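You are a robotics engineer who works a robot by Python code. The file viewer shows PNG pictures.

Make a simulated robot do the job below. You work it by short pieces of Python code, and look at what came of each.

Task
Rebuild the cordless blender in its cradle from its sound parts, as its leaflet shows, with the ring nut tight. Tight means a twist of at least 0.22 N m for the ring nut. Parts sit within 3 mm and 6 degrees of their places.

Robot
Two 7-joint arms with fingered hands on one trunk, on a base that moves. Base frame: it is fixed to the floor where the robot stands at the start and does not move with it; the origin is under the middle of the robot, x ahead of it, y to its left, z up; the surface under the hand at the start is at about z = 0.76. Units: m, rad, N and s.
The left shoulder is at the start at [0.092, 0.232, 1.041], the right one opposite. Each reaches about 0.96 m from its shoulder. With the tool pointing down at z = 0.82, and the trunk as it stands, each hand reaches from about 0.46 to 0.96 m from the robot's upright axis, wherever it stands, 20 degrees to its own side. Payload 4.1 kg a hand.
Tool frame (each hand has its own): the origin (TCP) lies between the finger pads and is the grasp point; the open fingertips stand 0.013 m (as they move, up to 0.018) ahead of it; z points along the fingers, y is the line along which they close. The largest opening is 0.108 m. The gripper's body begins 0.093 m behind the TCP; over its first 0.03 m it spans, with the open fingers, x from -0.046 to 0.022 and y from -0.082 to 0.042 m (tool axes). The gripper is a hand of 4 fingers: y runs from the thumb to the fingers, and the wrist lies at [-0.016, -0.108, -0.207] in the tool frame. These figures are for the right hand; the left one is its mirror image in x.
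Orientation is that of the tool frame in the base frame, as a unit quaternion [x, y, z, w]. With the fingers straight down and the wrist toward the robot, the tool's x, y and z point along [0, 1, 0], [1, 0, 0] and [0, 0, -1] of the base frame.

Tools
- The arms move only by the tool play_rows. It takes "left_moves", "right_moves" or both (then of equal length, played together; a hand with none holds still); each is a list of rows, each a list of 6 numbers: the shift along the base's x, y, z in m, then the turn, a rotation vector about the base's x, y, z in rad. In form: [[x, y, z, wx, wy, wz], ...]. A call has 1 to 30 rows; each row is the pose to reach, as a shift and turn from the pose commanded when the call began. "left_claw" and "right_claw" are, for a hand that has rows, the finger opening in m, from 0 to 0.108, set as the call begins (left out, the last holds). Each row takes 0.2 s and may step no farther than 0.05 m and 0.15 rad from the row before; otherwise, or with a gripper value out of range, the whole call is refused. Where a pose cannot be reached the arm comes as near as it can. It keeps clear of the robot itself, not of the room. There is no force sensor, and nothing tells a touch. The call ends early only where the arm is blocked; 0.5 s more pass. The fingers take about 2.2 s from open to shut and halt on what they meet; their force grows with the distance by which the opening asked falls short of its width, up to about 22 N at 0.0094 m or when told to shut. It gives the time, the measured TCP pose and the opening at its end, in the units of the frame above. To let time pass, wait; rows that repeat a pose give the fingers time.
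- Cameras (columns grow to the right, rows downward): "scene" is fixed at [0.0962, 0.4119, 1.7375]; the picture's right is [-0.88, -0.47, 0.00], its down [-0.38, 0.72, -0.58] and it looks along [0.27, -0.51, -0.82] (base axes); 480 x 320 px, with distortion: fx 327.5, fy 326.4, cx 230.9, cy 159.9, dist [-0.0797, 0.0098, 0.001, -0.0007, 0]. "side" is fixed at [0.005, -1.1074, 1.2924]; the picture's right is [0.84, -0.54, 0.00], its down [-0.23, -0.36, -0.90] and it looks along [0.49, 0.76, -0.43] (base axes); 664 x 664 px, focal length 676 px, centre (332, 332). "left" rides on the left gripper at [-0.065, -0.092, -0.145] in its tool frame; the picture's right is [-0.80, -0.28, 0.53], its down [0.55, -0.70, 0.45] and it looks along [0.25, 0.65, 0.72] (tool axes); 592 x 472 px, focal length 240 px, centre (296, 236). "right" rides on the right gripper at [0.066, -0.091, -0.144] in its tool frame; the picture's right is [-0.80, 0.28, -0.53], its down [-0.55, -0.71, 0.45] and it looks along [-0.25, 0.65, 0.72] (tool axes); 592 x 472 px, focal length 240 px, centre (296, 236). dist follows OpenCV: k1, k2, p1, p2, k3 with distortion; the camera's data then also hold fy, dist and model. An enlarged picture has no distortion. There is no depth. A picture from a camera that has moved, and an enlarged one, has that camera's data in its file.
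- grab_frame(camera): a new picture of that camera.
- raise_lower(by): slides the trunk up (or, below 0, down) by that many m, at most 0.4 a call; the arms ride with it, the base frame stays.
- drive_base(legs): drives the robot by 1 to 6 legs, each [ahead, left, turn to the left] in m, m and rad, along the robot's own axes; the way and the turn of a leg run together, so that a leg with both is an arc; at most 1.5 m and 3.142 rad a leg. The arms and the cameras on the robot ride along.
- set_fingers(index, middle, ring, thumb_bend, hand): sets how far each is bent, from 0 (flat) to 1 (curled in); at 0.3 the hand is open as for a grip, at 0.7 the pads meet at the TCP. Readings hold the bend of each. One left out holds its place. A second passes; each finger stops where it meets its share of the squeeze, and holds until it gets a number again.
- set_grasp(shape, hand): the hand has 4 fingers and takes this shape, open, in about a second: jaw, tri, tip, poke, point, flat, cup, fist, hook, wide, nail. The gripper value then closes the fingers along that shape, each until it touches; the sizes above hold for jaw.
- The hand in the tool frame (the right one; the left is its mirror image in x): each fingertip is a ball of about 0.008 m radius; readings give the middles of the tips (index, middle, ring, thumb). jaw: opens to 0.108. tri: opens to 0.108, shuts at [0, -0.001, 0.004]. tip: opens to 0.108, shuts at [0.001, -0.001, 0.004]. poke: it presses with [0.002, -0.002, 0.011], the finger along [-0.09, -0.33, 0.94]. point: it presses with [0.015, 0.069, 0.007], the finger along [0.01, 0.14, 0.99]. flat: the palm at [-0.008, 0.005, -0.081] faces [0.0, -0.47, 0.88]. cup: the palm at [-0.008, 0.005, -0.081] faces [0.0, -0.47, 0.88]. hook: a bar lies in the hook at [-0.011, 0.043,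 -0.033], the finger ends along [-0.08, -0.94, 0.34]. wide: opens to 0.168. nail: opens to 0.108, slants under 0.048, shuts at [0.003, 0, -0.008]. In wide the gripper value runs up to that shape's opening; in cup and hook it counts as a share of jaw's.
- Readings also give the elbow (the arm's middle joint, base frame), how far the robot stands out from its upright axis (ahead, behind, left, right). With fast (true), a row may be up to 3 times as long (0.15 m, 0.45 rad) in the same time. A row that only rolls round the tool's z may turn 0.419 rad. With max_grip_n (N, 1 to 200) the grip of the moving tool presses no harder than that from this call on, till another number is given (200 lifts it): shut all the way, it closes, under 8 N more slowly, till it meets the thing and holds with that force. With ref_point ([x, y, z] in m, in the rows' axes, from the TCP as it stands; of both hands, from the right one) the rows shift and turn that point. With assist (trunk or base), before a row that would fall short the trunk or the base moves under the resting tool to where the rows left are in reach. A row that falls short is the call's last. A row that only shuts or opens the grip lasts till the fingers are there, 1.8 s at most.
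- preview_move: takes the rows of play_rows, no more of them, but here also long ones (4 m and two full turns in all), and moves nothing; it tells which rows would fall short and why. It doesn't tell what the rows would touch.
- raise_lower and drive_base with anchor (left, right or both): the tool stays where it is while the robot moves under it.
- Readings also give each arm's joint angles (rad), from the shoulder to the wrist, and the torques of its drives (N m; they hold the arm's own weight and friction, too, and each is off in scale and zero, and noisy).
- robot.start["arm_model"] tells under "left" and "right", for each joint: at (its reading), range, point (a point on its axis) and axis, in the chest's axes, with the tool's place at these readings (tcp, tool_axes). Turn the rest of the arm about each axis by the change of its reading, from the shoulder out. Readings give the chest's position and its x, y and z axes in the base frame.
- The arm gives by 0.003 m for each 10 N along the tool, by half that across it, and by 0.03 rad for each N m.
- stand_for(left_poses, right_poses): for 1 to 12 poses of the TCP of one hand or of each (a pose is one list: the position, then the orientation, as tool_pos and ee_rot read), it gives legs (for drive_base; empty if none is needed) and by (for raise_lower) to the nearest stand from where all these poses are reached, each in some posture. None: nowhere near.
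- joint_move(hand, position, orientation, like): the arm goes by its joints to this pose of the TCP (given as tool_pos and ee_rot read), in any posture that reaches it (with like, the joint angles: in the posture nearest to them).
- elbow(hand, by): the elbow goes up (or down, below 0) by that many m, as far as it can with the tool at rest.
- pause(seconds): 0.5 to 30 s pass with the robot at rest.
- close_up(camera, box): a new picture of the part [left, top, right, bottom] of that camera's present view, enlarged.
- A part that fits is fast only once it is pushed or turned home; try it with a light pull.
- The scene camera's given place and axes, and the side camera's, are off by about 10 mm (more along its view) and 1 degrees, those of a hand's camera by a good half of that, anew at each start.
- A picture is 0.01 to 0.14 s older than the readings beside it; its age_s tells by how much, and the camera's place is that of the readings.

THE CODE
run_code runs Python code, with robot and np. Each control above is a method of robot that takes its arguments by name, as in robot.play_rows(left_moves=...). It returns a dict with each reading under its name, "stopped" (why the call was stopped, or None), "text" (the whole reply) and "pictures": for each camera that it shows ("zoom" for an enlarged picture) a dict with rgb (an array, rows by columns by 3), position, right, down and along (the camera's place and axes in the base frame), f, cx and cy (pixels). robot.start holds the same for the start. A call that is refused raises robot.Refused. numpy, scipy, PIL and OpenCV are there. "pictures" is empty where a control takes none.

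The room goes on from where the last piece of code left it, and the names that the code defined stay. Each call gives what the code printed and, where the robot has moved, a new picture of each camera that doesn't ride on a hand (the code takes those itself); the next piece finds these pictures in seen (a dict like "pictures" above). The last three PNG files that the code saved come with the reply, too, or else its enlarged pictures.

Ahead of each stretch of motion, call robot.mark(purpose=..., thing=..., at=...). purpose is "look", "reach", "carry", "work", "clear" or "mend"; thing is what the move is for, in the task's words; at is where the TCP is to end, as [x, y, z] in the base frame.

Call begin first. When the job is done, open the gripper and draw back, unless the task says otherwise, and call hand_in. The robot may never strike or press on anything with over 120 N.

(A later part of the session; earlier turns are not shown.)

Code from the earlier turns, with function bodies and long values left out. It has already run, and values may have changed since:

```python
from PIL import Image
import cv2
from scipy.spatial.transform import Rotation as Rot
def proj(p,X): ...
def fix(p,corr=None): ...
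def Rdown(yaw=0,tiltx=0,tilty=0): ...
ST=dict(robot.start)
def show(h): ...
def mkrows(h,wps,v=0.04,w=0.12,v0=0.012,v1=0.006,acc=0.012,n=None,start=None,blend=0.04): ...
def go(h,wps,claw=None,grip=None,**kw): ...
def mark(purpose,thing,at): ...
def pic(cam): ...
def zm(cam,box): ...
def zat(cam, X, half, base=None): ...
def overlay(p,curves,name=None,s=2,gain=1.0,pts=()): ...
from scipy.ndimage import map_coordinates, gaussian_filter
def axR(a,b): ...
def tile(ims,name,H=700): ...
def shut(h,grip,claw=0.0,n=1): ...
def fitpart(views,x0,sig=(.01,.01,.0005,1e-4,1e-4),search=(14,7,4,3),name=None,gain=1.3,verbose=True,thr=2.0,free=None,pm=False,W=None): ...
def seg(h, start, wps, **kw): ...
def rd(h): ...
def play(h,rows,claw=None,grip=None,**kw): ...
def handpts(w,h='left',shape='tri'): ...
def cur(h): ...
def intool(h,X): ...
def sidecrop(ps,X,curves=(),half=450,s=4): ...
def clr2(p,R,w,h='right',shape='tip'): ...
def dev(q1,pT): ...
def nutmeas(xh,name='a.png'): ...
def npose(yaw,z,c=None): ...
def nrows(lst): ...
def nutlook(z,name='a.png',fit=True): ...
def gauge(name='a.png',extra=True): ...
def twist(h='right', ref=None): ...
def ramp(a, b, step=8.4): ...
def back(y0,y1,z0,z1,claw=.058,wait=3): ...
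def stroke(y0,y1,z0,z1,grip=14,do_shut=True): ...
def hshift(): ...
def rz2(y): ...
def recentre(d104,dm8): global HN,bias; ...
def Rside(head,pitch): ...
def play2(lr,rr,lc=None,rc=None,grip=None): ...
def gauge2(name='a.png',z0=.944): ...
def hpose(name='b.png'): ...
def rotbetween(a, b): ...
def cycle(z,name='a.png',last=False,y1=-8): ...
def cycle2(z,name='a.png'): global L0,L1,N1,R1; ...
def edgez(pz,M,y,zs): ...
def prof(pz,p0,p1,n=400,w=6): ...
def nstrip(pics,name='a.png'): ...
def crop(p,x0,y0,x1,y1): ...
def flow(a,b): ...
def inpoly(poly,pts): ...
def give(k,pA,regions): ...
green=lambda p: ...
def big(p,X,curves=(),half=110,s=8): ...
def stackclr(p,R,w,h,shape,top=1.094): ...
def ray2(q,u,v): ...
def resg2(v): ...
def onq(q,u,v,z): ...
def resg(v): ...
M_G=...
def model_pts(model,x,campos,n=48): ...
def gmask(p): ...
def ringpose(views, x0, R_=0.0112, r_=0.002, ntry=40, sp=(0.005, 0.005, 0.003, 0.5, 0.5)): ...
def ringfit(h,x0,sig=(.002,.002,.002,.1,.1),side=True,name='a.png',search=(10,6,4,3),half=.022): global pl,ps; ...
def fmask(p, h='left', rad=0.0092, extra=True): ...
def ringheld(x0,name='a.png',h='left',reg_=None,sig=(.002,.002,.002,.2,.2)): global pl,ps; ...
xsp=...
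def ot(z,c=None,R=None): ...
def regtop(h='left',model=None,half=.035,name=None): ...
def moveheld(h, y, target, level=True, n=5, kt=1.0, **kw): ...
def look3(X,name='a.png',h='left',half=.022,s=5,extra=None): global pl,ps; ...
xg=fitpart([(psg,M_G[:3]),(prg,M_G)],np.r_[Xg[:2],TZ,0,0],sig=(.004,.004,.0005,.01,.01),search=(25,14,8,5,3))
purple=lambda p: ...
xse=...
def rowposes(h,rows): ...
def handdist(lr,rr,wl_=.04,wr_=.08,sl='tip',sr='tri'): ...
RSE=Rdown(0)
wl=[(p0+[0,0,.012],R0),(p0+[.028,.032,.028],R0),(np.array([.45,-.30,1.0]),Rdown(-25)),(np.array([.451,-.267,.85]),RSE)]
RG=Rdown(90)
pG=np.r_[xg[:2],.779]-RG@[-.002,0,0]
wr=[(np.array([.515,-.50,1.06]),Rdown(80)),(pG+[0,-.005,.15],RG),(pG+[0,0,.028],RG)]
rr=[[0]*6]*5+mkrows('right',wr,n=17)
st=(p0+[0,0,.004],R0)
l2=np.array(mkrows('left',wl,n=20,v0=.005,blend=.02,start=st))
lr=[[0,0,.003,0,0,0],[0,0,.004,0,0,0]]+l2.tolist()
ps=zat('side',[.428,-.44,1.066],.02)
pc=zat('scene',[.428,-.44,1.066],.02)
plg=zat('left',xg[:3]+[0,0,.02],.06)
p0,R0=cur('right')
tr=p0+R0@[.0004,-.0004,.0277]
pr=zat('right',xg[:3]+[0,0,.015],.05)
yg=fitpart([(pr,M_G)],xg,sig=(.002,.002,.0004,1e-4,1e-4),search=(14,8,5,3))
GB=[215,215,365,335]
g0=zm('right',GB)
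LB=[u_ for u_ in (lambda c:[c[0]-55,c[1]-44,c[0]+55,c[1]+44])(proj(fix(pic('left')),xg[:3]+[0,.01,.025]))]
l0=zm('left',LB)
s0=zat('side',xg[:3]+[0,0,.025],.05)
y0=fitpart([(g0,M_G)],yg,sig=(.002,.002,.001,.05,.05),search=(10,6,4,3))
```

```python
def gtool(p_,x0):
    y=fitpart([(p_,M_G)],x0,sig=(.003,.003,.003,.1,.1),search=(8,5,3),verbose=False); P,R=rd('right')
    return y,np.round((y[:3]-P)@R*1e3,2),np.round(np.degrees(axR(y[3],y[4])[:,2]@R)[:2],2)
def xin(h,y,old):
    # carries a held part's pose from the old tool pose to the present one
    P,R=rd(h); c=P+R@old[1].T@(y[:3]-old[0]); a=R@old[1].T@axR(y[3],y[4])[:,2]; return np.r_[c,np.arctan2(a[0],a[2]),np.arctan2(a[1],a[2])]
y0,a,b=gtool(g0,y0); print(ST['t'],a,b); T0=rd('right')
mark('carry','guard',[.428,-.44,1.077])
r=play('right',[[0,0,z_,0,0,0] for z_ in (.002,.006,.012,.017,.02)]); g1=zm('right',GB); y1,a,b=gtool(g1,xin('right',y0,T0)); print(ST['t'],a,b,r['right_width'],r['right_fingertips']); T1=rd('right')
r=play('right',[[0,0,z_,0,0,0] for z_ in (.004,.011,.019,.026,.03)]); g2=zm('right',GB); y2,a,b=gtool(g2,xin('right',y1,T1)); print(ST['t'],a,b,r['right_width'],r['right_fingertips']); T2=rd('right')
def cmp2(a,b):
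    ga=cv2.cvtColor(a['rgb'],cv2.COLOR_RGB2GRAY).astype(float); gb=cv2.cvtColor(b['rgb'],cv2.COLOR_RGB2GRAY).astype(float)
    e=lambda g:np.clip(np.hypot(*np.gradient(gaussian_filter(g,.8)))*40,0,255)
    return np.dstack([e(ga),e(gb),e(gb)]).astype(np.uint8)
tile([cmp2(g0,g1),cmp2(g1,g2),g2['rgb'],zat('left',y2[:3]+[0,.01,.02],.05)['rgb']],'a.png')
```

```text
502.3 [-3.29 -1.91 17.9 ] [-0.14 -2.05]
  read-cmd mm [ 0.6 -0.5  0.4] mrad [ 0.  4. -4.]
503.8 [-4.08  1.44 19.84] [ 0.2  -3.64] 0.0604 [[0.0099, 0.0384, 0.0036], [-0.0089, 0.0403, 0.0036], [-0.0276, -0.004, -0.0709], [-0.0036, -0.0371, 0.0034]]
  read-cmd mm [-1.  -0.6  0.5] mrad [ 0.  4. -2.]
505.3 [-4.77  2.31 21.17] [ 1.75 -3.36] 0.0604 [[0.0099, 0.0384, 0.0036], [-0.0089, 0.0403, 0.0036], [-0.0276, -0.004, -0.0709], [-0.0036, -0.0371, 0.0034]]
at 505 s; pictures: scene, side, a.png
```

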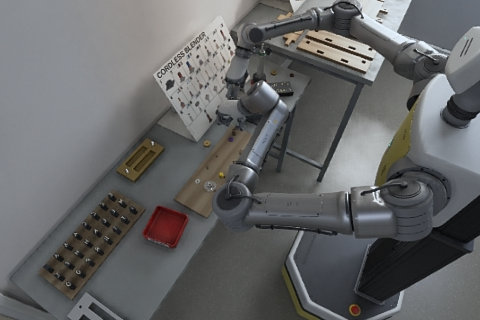

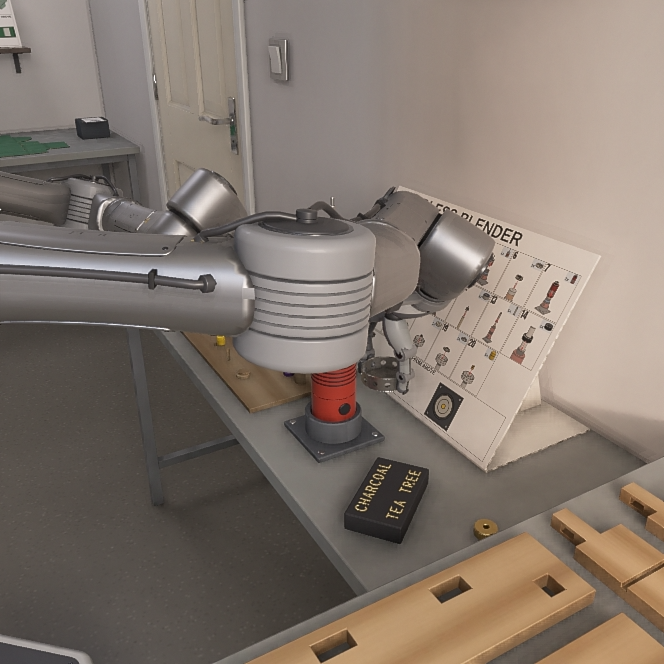

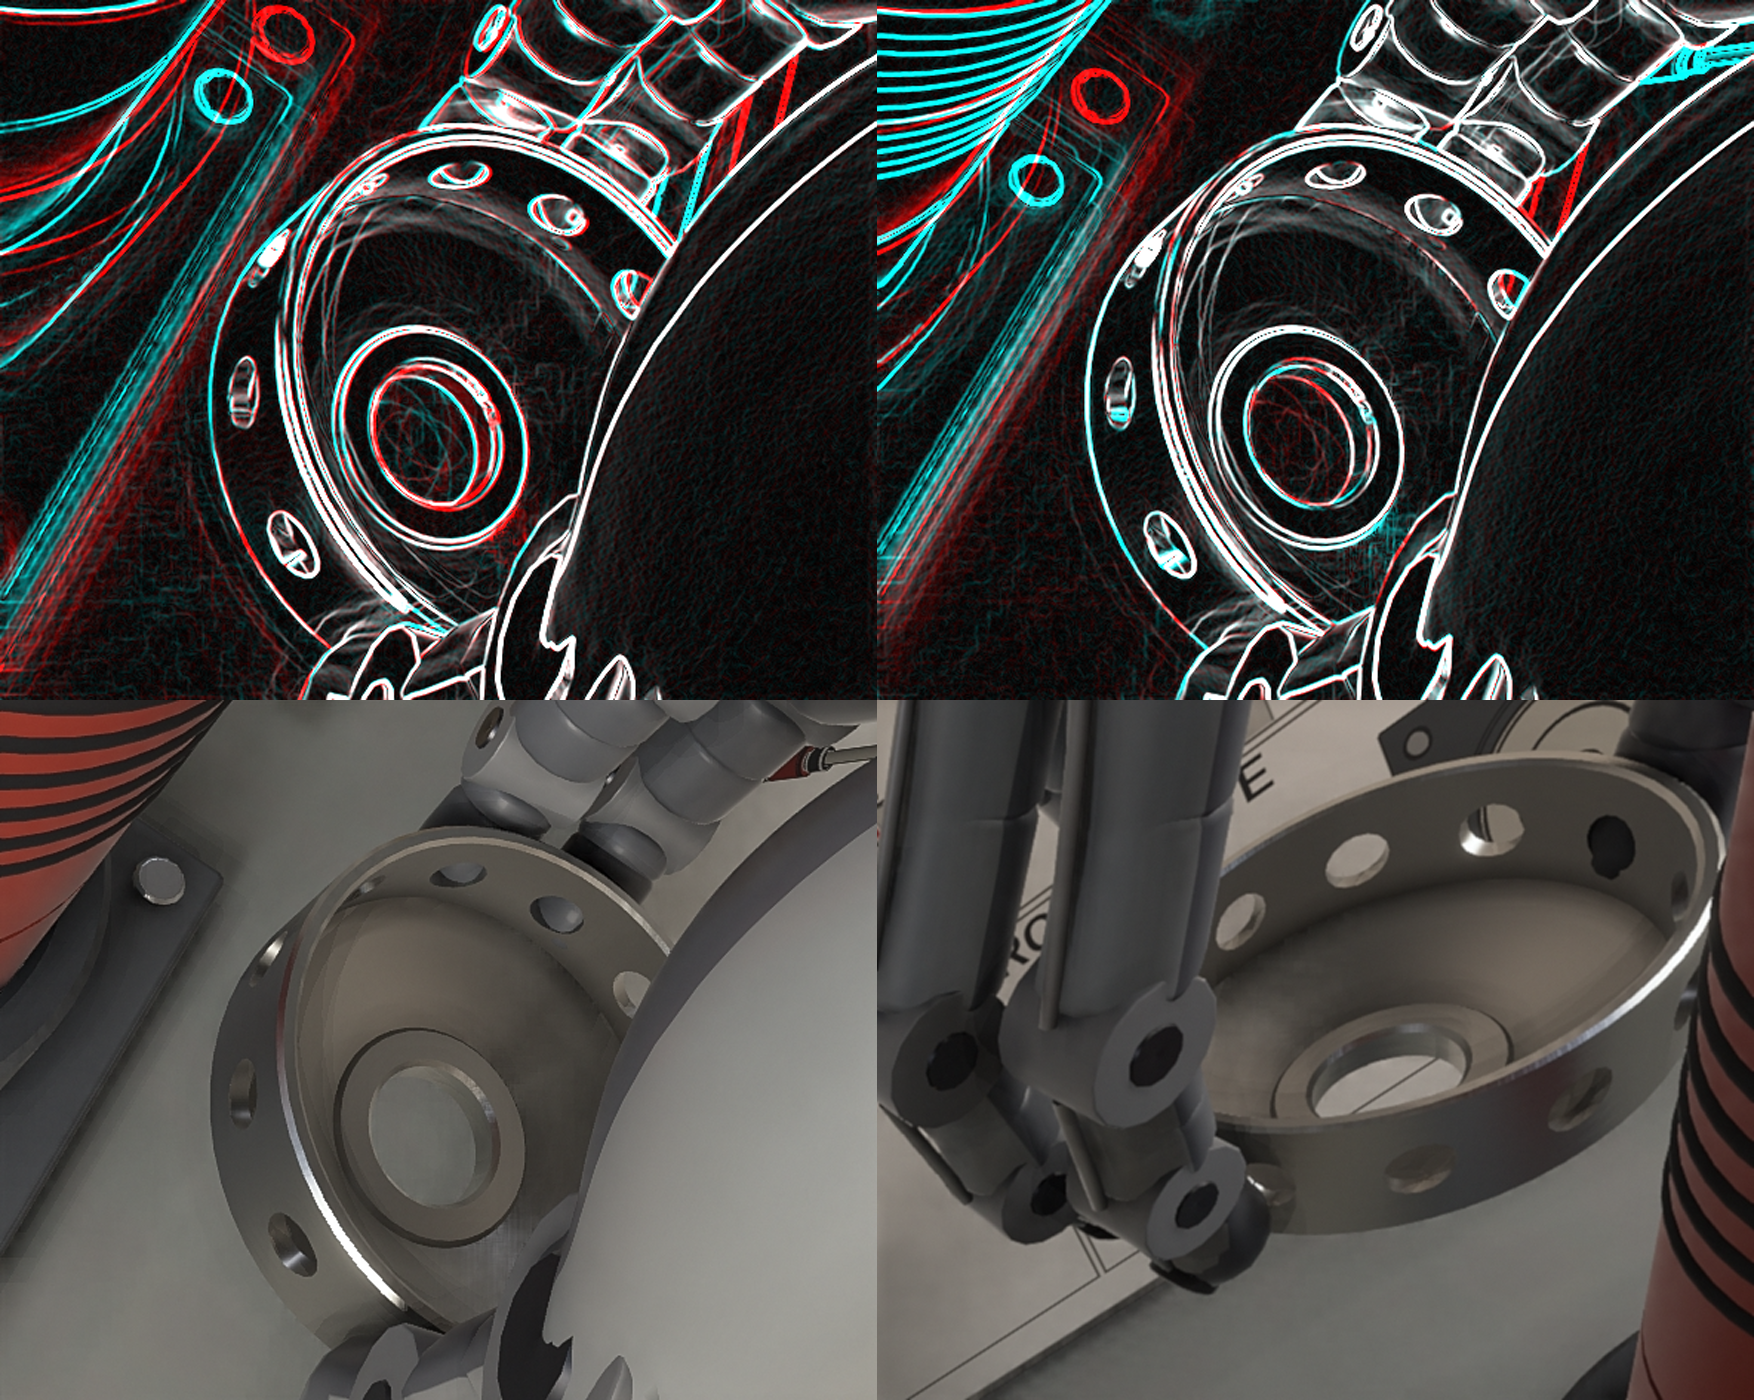

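```python
HG=np.array([-.0028,-.0011,.0175]); RP=Rdown(60); p0,R0=cur('right')
def gt(z,R=RP): return np.r_[xsp[:2],z]-R@HG,R
wr=[(p0+[.003,0,.16],R0),(np.array([.505,-.441,1.135]),Rdown(70)),(gt(1.117)[0]+[.012,0,0],RP),gt(1.103)]
rows=mkrows('right',wr,v=.04,v0=.01,v1=.008,blend=.03)+seg('right',wr[-1],[gt(1.0755)],v=.008,v0=.008,v1=.002,acc=.004); print(len(rows))
ps_=rowposes('right',rows); print([stackclr(p,R,.062,'right','tri') for p,R in ps_]); print([(round(np.linalg.norm((p+R@HG)[:2]-xsp[:2])*1e3),round((p+R@HG)[2],3)) for p,R in ps_])
print(robot.preview_move(right_moves=rows)['text'][:100])
```

```text
18
[30, 36, 45, 46, 51, 62, 67, 69, 66, 48, 39, 36, 34, 31, 28, 27, 27, 27]
[(87, np.float64(0.827)), (87, np.float64(0.853)), (88, np.float64(0.888)), (88, np.float64(0.926)), (89, np.float64(0.965)), (87, np.float64(1.003)), (85, np.float64(1.04)), (82, np.float64(1.078)), (73, np.float64(1.109)), (45, np.float64(1.117)), (22, np.float64(1.116)), (7, np.float64(1.111)), (0, np.float64(1.103)), (0, np.float64(1.096)), (0, np.float64(1.089)), (0, np.float64(1.083)), (0, np.float64(1.078)), (0, np.float64(1.076))]
every row is in reach
right fingertips at the last pose, as now bent (base frame): [[0.436, -0.399,
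at 505 s; pictures: scene, side
```

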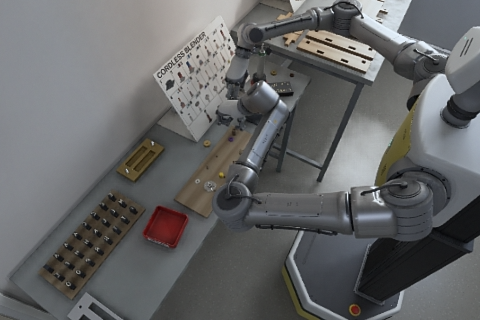

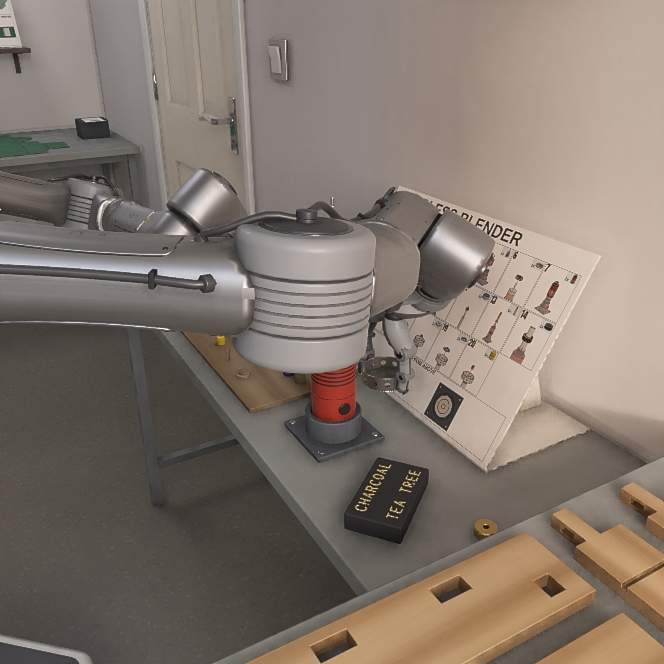

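```python
rows=mkrows('right',wr,v=.04,v0=.01,v1=.004,acc=.010,blend=.025)+seg('right',wr[-1],[gt(1.0755)],v=.007,v0=.006,v1=.002,acc=.004); print(len(rows))
r=play('right',rows); show('right'); print(r['right_fingertips'])
g3=zm('right',GB); X=np.r_[xsp[:2],1.078]
ps=zat('side',X,.04); pc=zat('scene',X,.04)
yg=np.r_[xsp[:2],1.0755,0,0]
tile([cmp2(g2,g3),g3['rgb'],overlay(ps,[model_pts(M_G[:3],yg,fix(ps)['position'])[0]],s=1.5),sidecrop(pc,X,[model_pts(M_G[:3],yg,fix(pc)['position'])[0]],half=450,s=3)],'a.png')
```

```text
19
  read-cmd mm [ 0.4 -1.4  0.7] mrad [ 1.4 -2.5  3.6]
right t 509.6 [ 0.426  -0.4375  1.093 ] ypr [60.  0.  0.] w 0.0605 tri q [ 1.68  1.32 -1.27  2.    1.94 -0.99 -0.  ] elb [0.1362, -0.78, 1.2706]
[[0.0097, 0.038, 0.0053], [-0.0089, 0.0403, 0.0036], [-0.0276, -0.004, -0.0709], [-0.0036, -0.0371, 0.0034]]
at 510 s; pictures: scene, side, a.png
```

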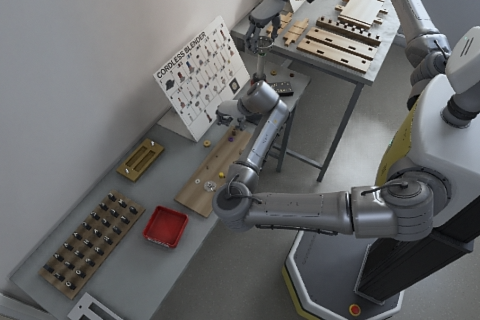

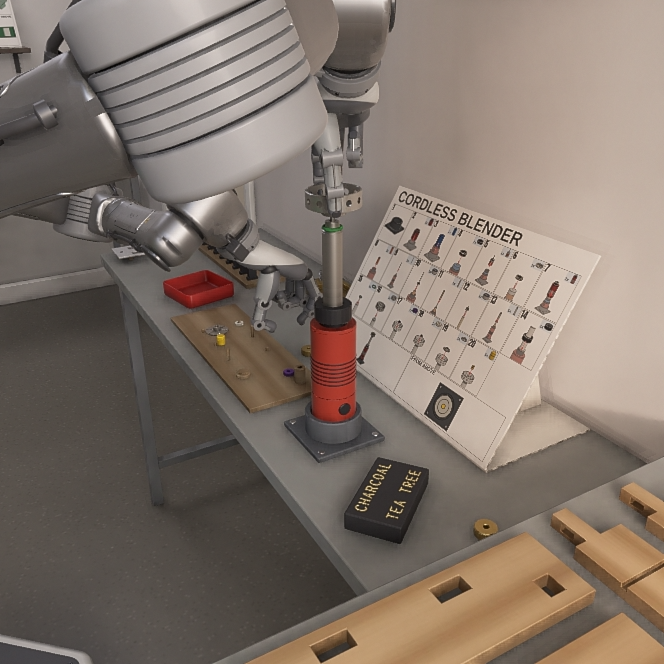

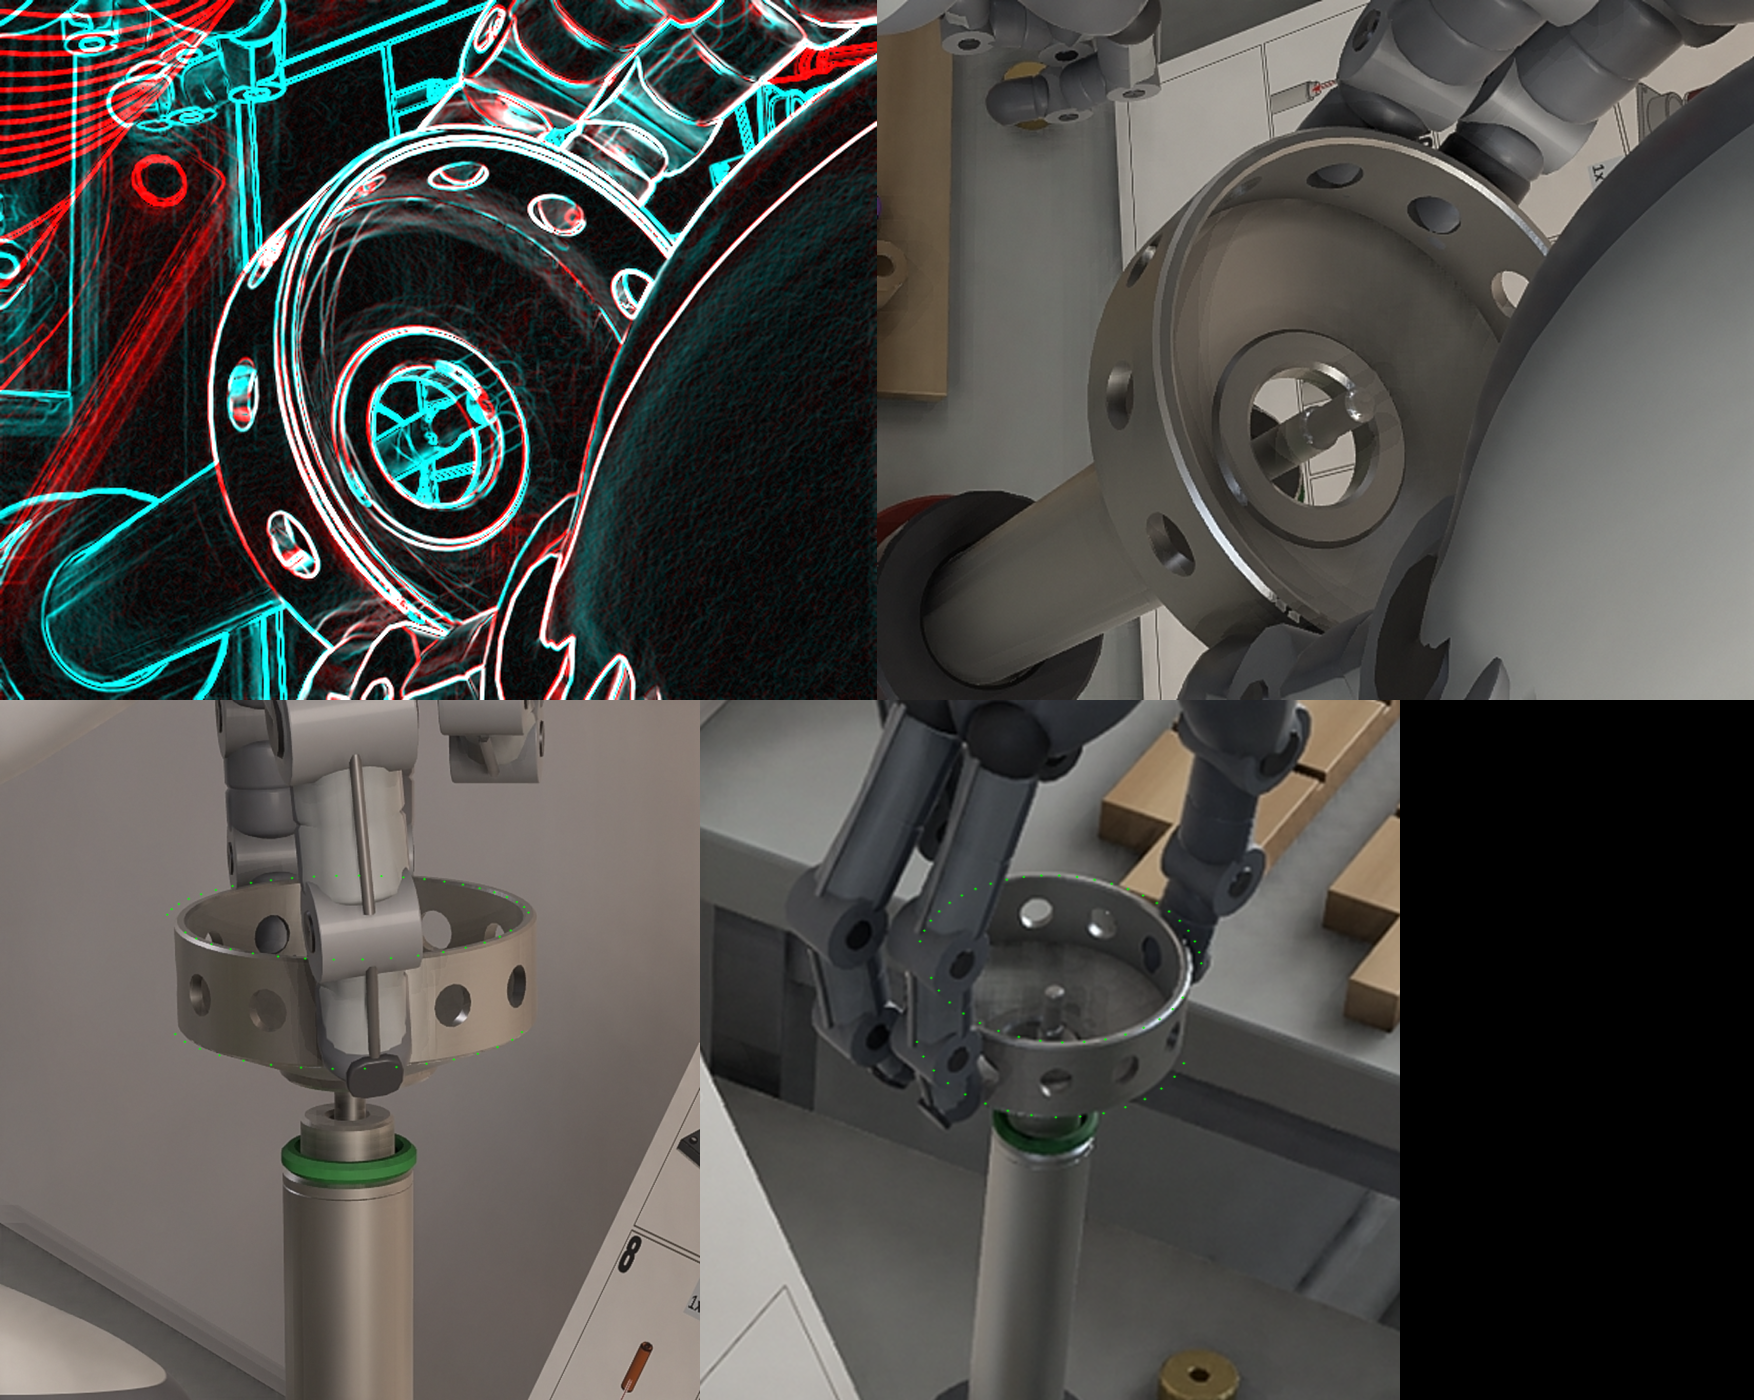

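```python
MG_S=[('c',.0338,.011,.025),('r',.0336,.0276,(100,150)),('r',.0336,.0276,(215,260)),('r',.0336,.0083,(-80,-25)),('r',.0336,.0083,(25,80))]
MG_C=[('c',.0338,.011,.022,(1,)),('r',.0336,.0276,(100,190)),('r',.0336,.0083,(-15,80))]
MT_=[('c',.0124,-.045,-.016)]
def gfit(x0,name='a.png'):
    X=np.r_[xsp[:2],1.072]; ps=zat('side',X,.04); pc=zat('scene',X,.04)
    t=fitpart([(ps,MT_),(pc,MT_)],xsp,sig=(.002,.002,1e-5,1e-5,1e-5),search=(6,4,3))
    y=fitpart([(ps,MG_S),(pc,MG_C)],x0,sig=(.003,.003,.002,.05,.05),search=(12,8,5,3))
    print('guard - tube',np.round((y[:3]-t[:3])*1e3,2))
    tile([overlay(ps,[model_pts(MG_S,y,fix(ps)['position'])[0],model_pts(MT_,t,fix(ps)['position'])[0]],s=1.5),sidecrop(pc,X,[model_pts(MG_C,y,fix(pc)['position'])[0],model_pts(MT_,t,fix(pc)['position'])[0]],half=450,s=3)],name); return y,t
y,t=gfit(yg+[.002,0,0,0,0])
```

```text
fit [ 0.4277 -0.4396  1.0655] tilt deg [ 0. -0.] med px [('side', 0.6, 48), ('scene', 0.42, 48)]
fit [ 0.4307 -0.4387  1.0752] tilt deg [-1.16  0.13] med px [('side', 0.4, 86), ('scene', 0.48, 40)]
guard - tube [2.97 0.93 9.71]
at 510 s; pictures: a.png
```

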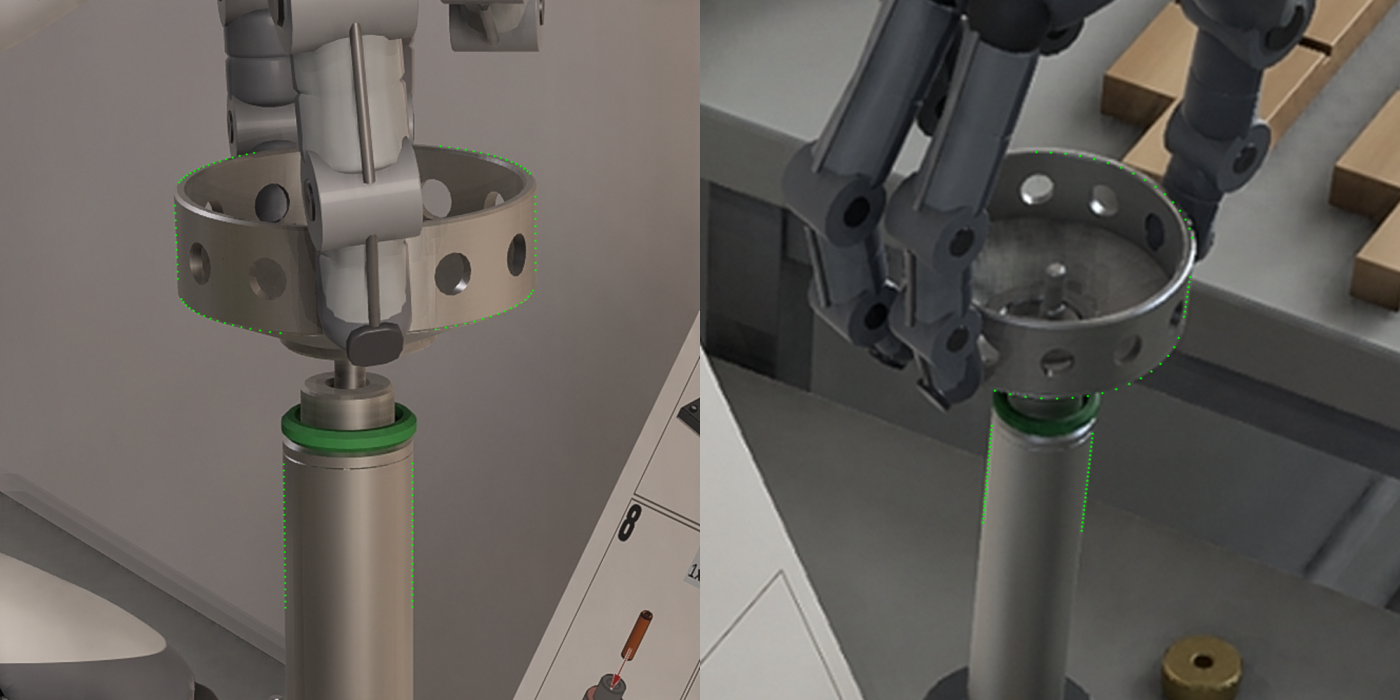

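```python
r=moveheld('right',y,np.r_[t[:2],1.0672],n=5)
y,t=gfit(np.r_[t[:2],1.0672,0,0]); g4=zm('right',GB); tile([g4['rgb'],cmp2(g3,g4)],'b.png')
```

```text
read-cmd mm [ 0.4 -0.4 -0.8] mrad [-2.9  0.7  3.6]
right t 511.1 [ 0.4234 -0.4385  1.0851] ypr [60.    0.46  1.07] w 0.0605 tri q [ 1.68  1.32 -1.3   1.99  1.96 -0.98 -0.01] elb [0.134, -0.7767, 1.2693]
fit [ 0.4277 -0.4396  1.0655] tilt deg [ 0. -0.] med px [('side', 0.61, 48), ('scene', 0.43, 48)]
fit [ 0.4279 -0.4389  1.067 ] tilt deg [0.07 0.05] med px [('side', 0.52, 86), ('scene', 0.63, 41)]
guard - tube [0.18 0.73 1.52]
at 511 s; pictures: scene, side, a.png, b.png
```

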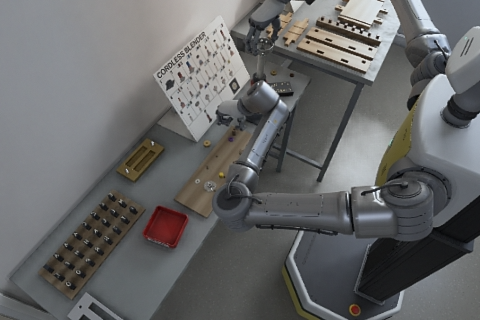

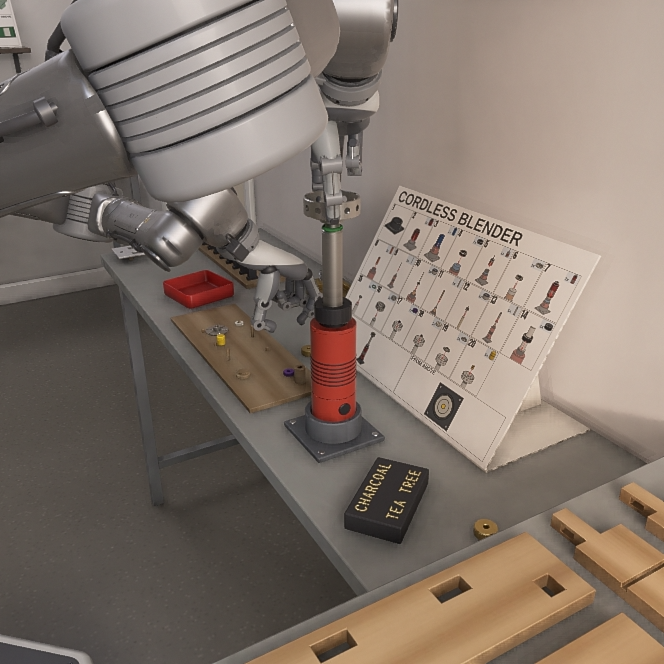

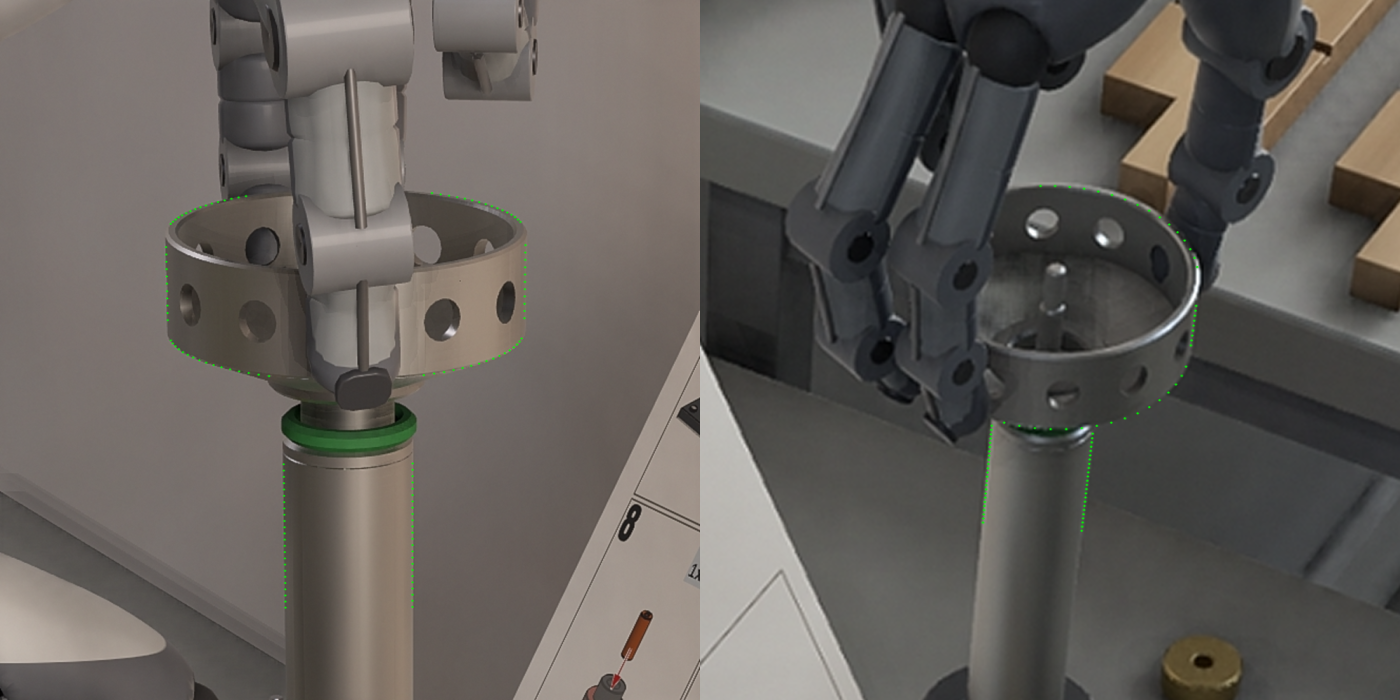

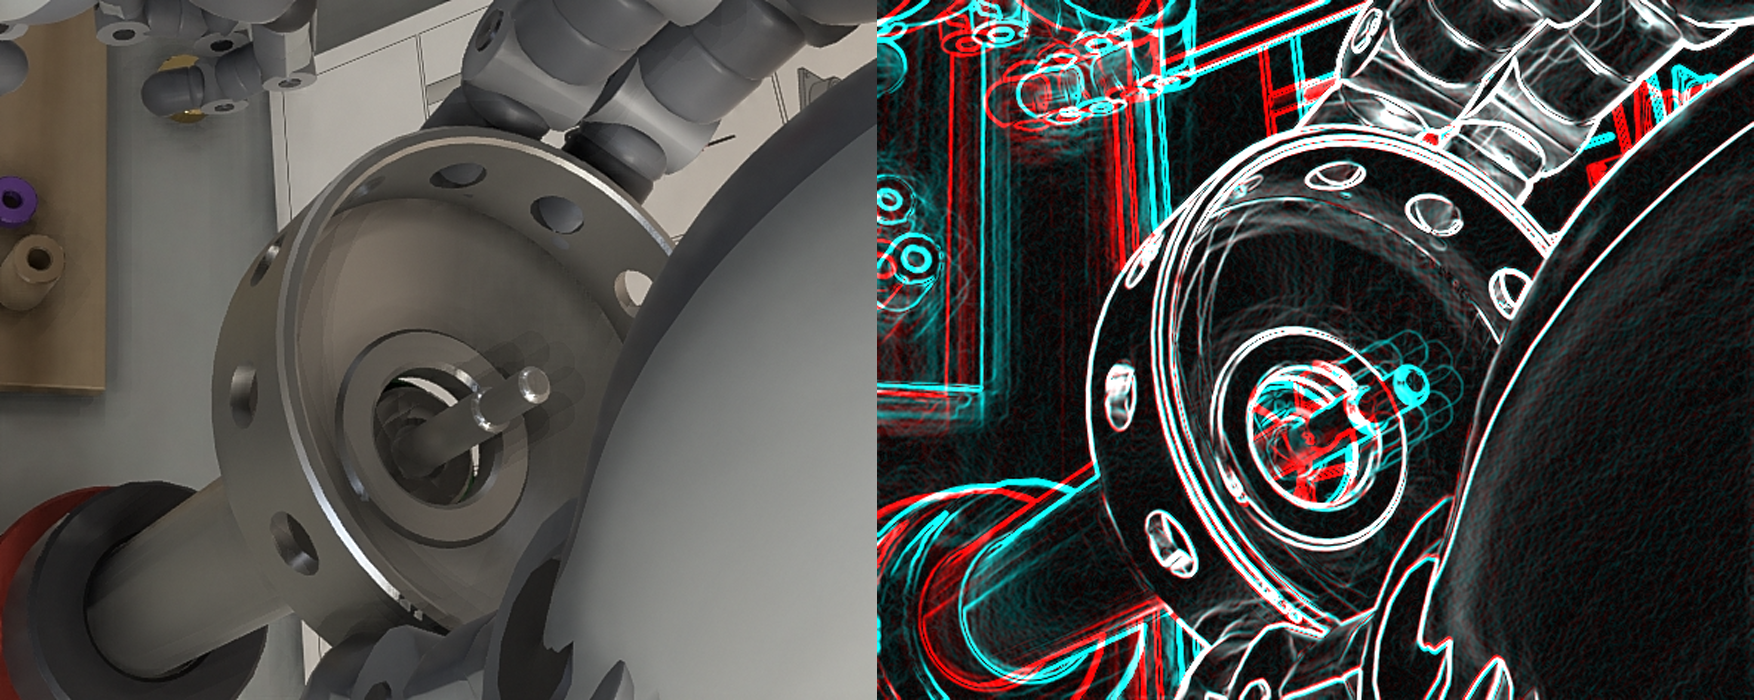

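```python
d=np.array([-.0001,-.0006])
rows=[[d[0],d[1],-z_,0,0,0] for z_ in (.0006,.0016,.0031,.0048,.0065,.0076,.0082)]
r=play('right',rows); show('right')
y,t=gfit(np.r_[t[:2],1.0597,0,0]); g5=zm('right',GB); tile([g5['rgb'],cmp2(g4,g5)],'b.png')
```

```text
read-cmd mm [-0.7  0.4  1.4] mrad [-1.   0.1  6. ]
right t 513.0 [ 0.4233 -0.4391  1.0769] ypr [60.    0.46  1.07] w 0.0601 tri q [ 1.67  1.32 -1.3   2.    1.95 -0.97 -0.01] elb [0.1359, -0.7757, 1.2671]
fit [ 0.4278 -0.44    1.0655] tilt deg [ 0. -0.] med px [('side', 0.55, 48), ('scene', 0.49, 46)]
fit [ 0.4278 -0.4401  1.0615] tilt deg [-0.  -0.3] med px [('side', 0.64, 86), ('scene', 0.72, 41)]
guard - tube [ 0.06 -0.18 -4.01]
at 513 s; pictures: scene, side, a.png, b.png
```

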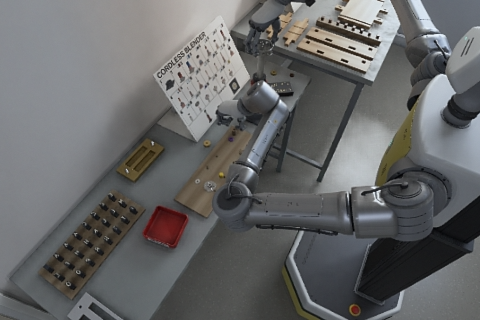

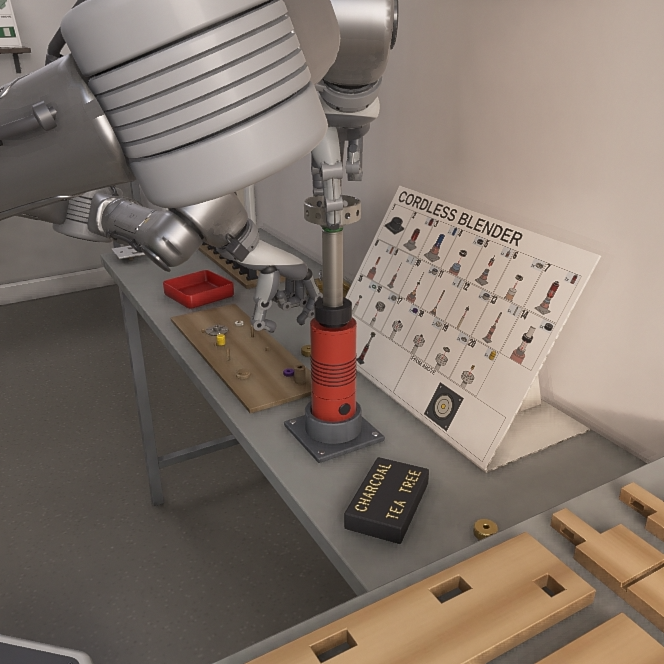

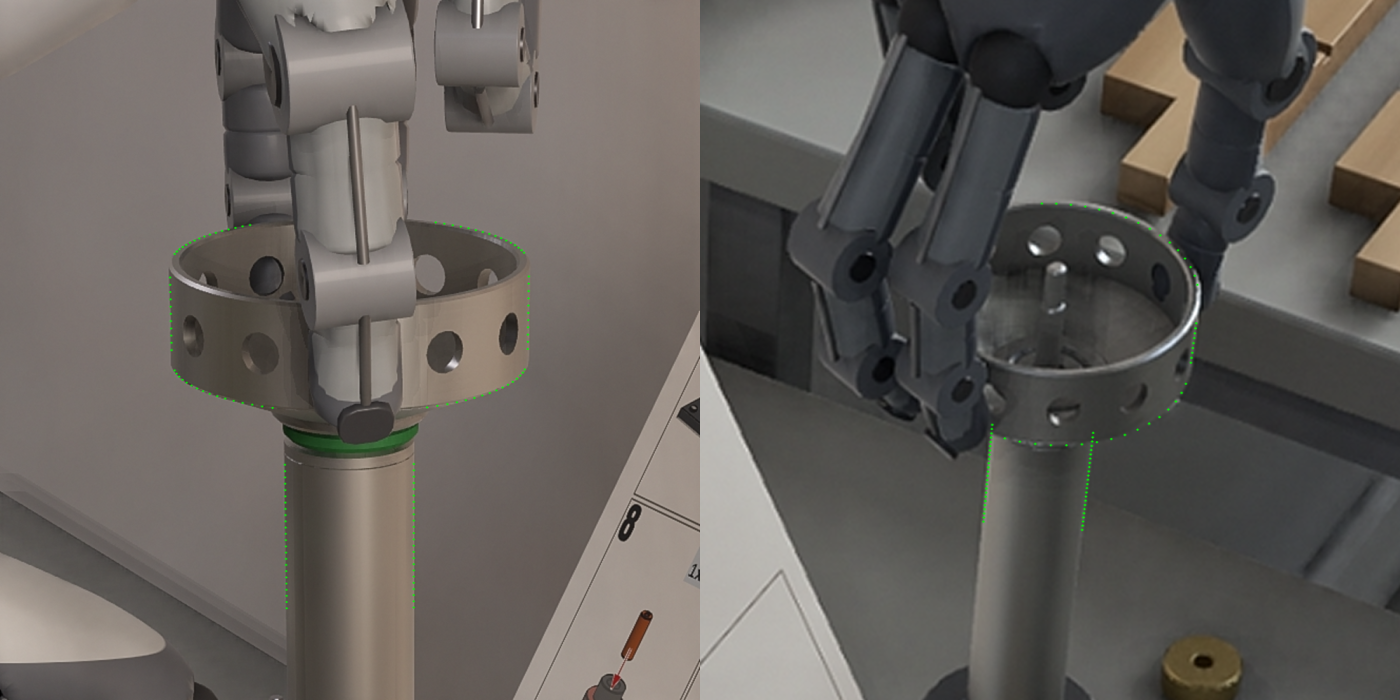

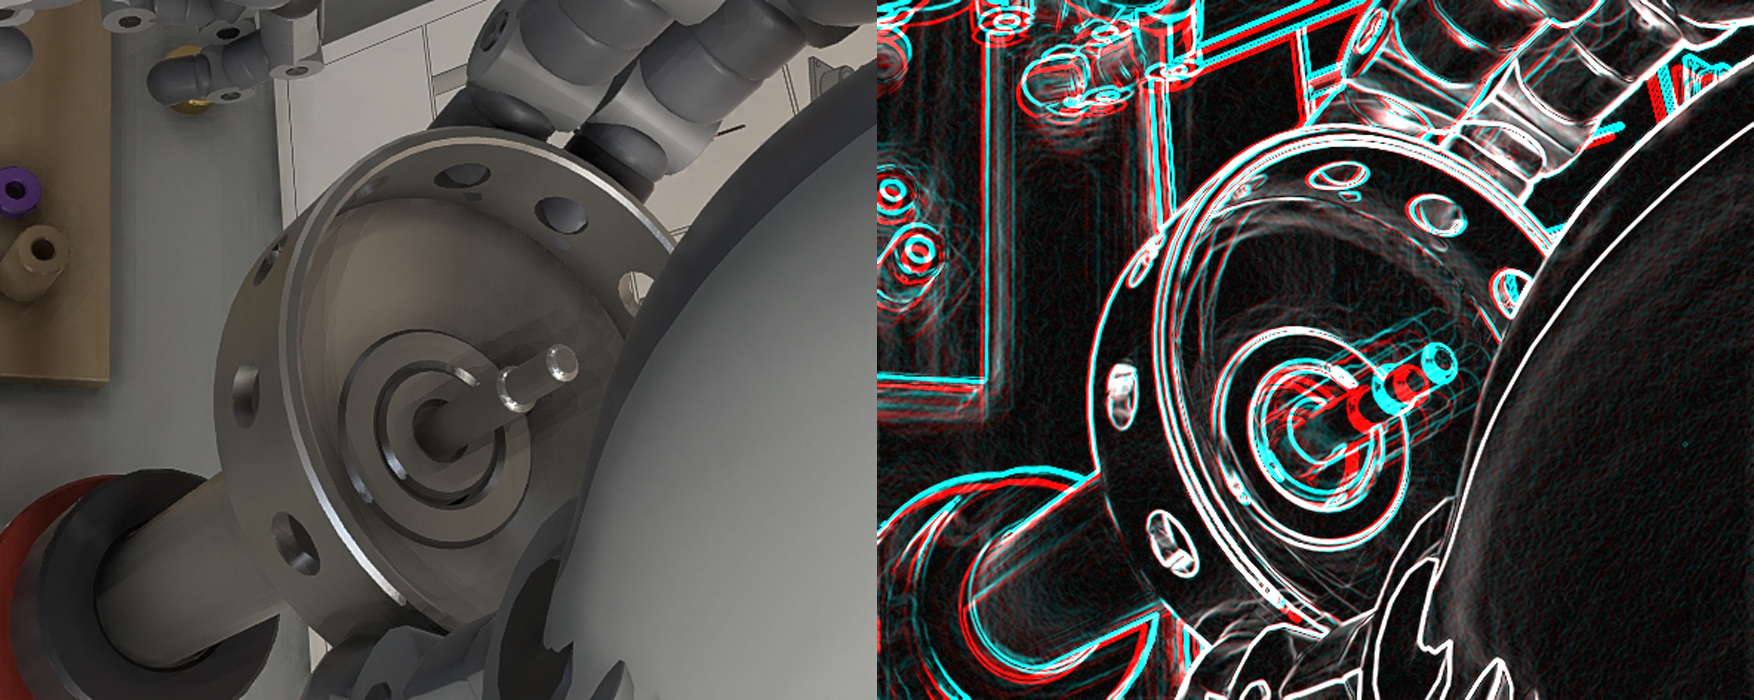

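```python
X=np.r_[t[:2],1.062]; ps=zat('side',X,.02); pl=zat('left',X,.03)
tile([sidecrop(ps,X,half=500,s=4),pl['rgb']],'a.png')
```

```text
at 513 s; pictures: a.png
```

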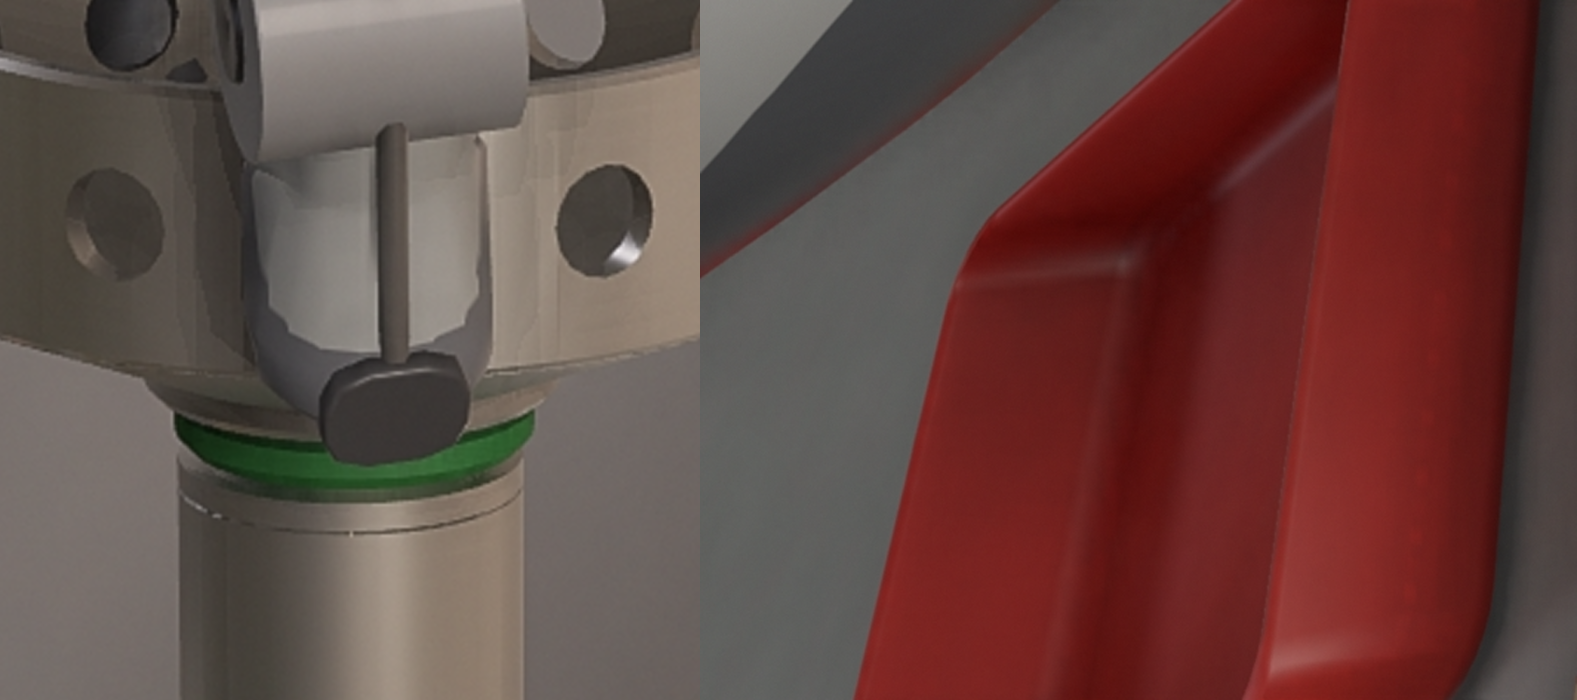

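```python
xgu=np.r_[t[:2],1.0615,0,0]
M_SE=[('r',.0087,.0055,'back'),('r',.0088,.0003,(-75,75)),('r',.0037,.0057,'all')]
pl=zat('left',xse[:3],.02); ps=zat('side',xse[:3],.02); pc=zat('scene',xse[:3],.02)
xs2=fitpart([(purple(ps),M_SE[:2]),(purple(pc),M_SE[:2])],xse,sig=(.002,.002,.0001,1e-4,1e-4),search=(8,5,3))
xs3=fitpart([(purple(pl),M_SE[:2])],xs2,sig=(.002,.002,.0001,1e-4,1e-4),search=(10,6,3)); print(intool('left',xs3))
tile([overlay(pl,[model_pts(M_SE,xs3,fix(pl)['position'])[0]],s=1.5),sidecrop(pc,xse[:3],[model_pts(M_SE,xs2,fix(pc)['position'])[0]],half=400,s=8)],'a.png')
pz=zat('side',cur('left')[0]+[0,0,.02],.06); Image.fromarray(overlay(pz,[],s=1.5)).save('b.png')
print(ST['left_fingertips'])
```

```text
fit [ 0.4513 -0.2689  0.7682] tilt deg [-0. -0.] med px [('side', 0.31, 40), ('scene', 0.53, 40)]
fit [ 0.4507 -0.2686  0.7682] tilt deg [-0. -0.] med px [('left', 0.66, 40)]
[-0.9 -0.8 81.1 -1.8 -0.2 81.8]
[[-0.0004, 0.026, -0.0071], [0.0091, -0.0043, -0.0511], [0.0273, -0.0067, -0.0596], [0.0013, -0.0258, -0.0091]]
at 513 s; pictures: a.png, b.png
```

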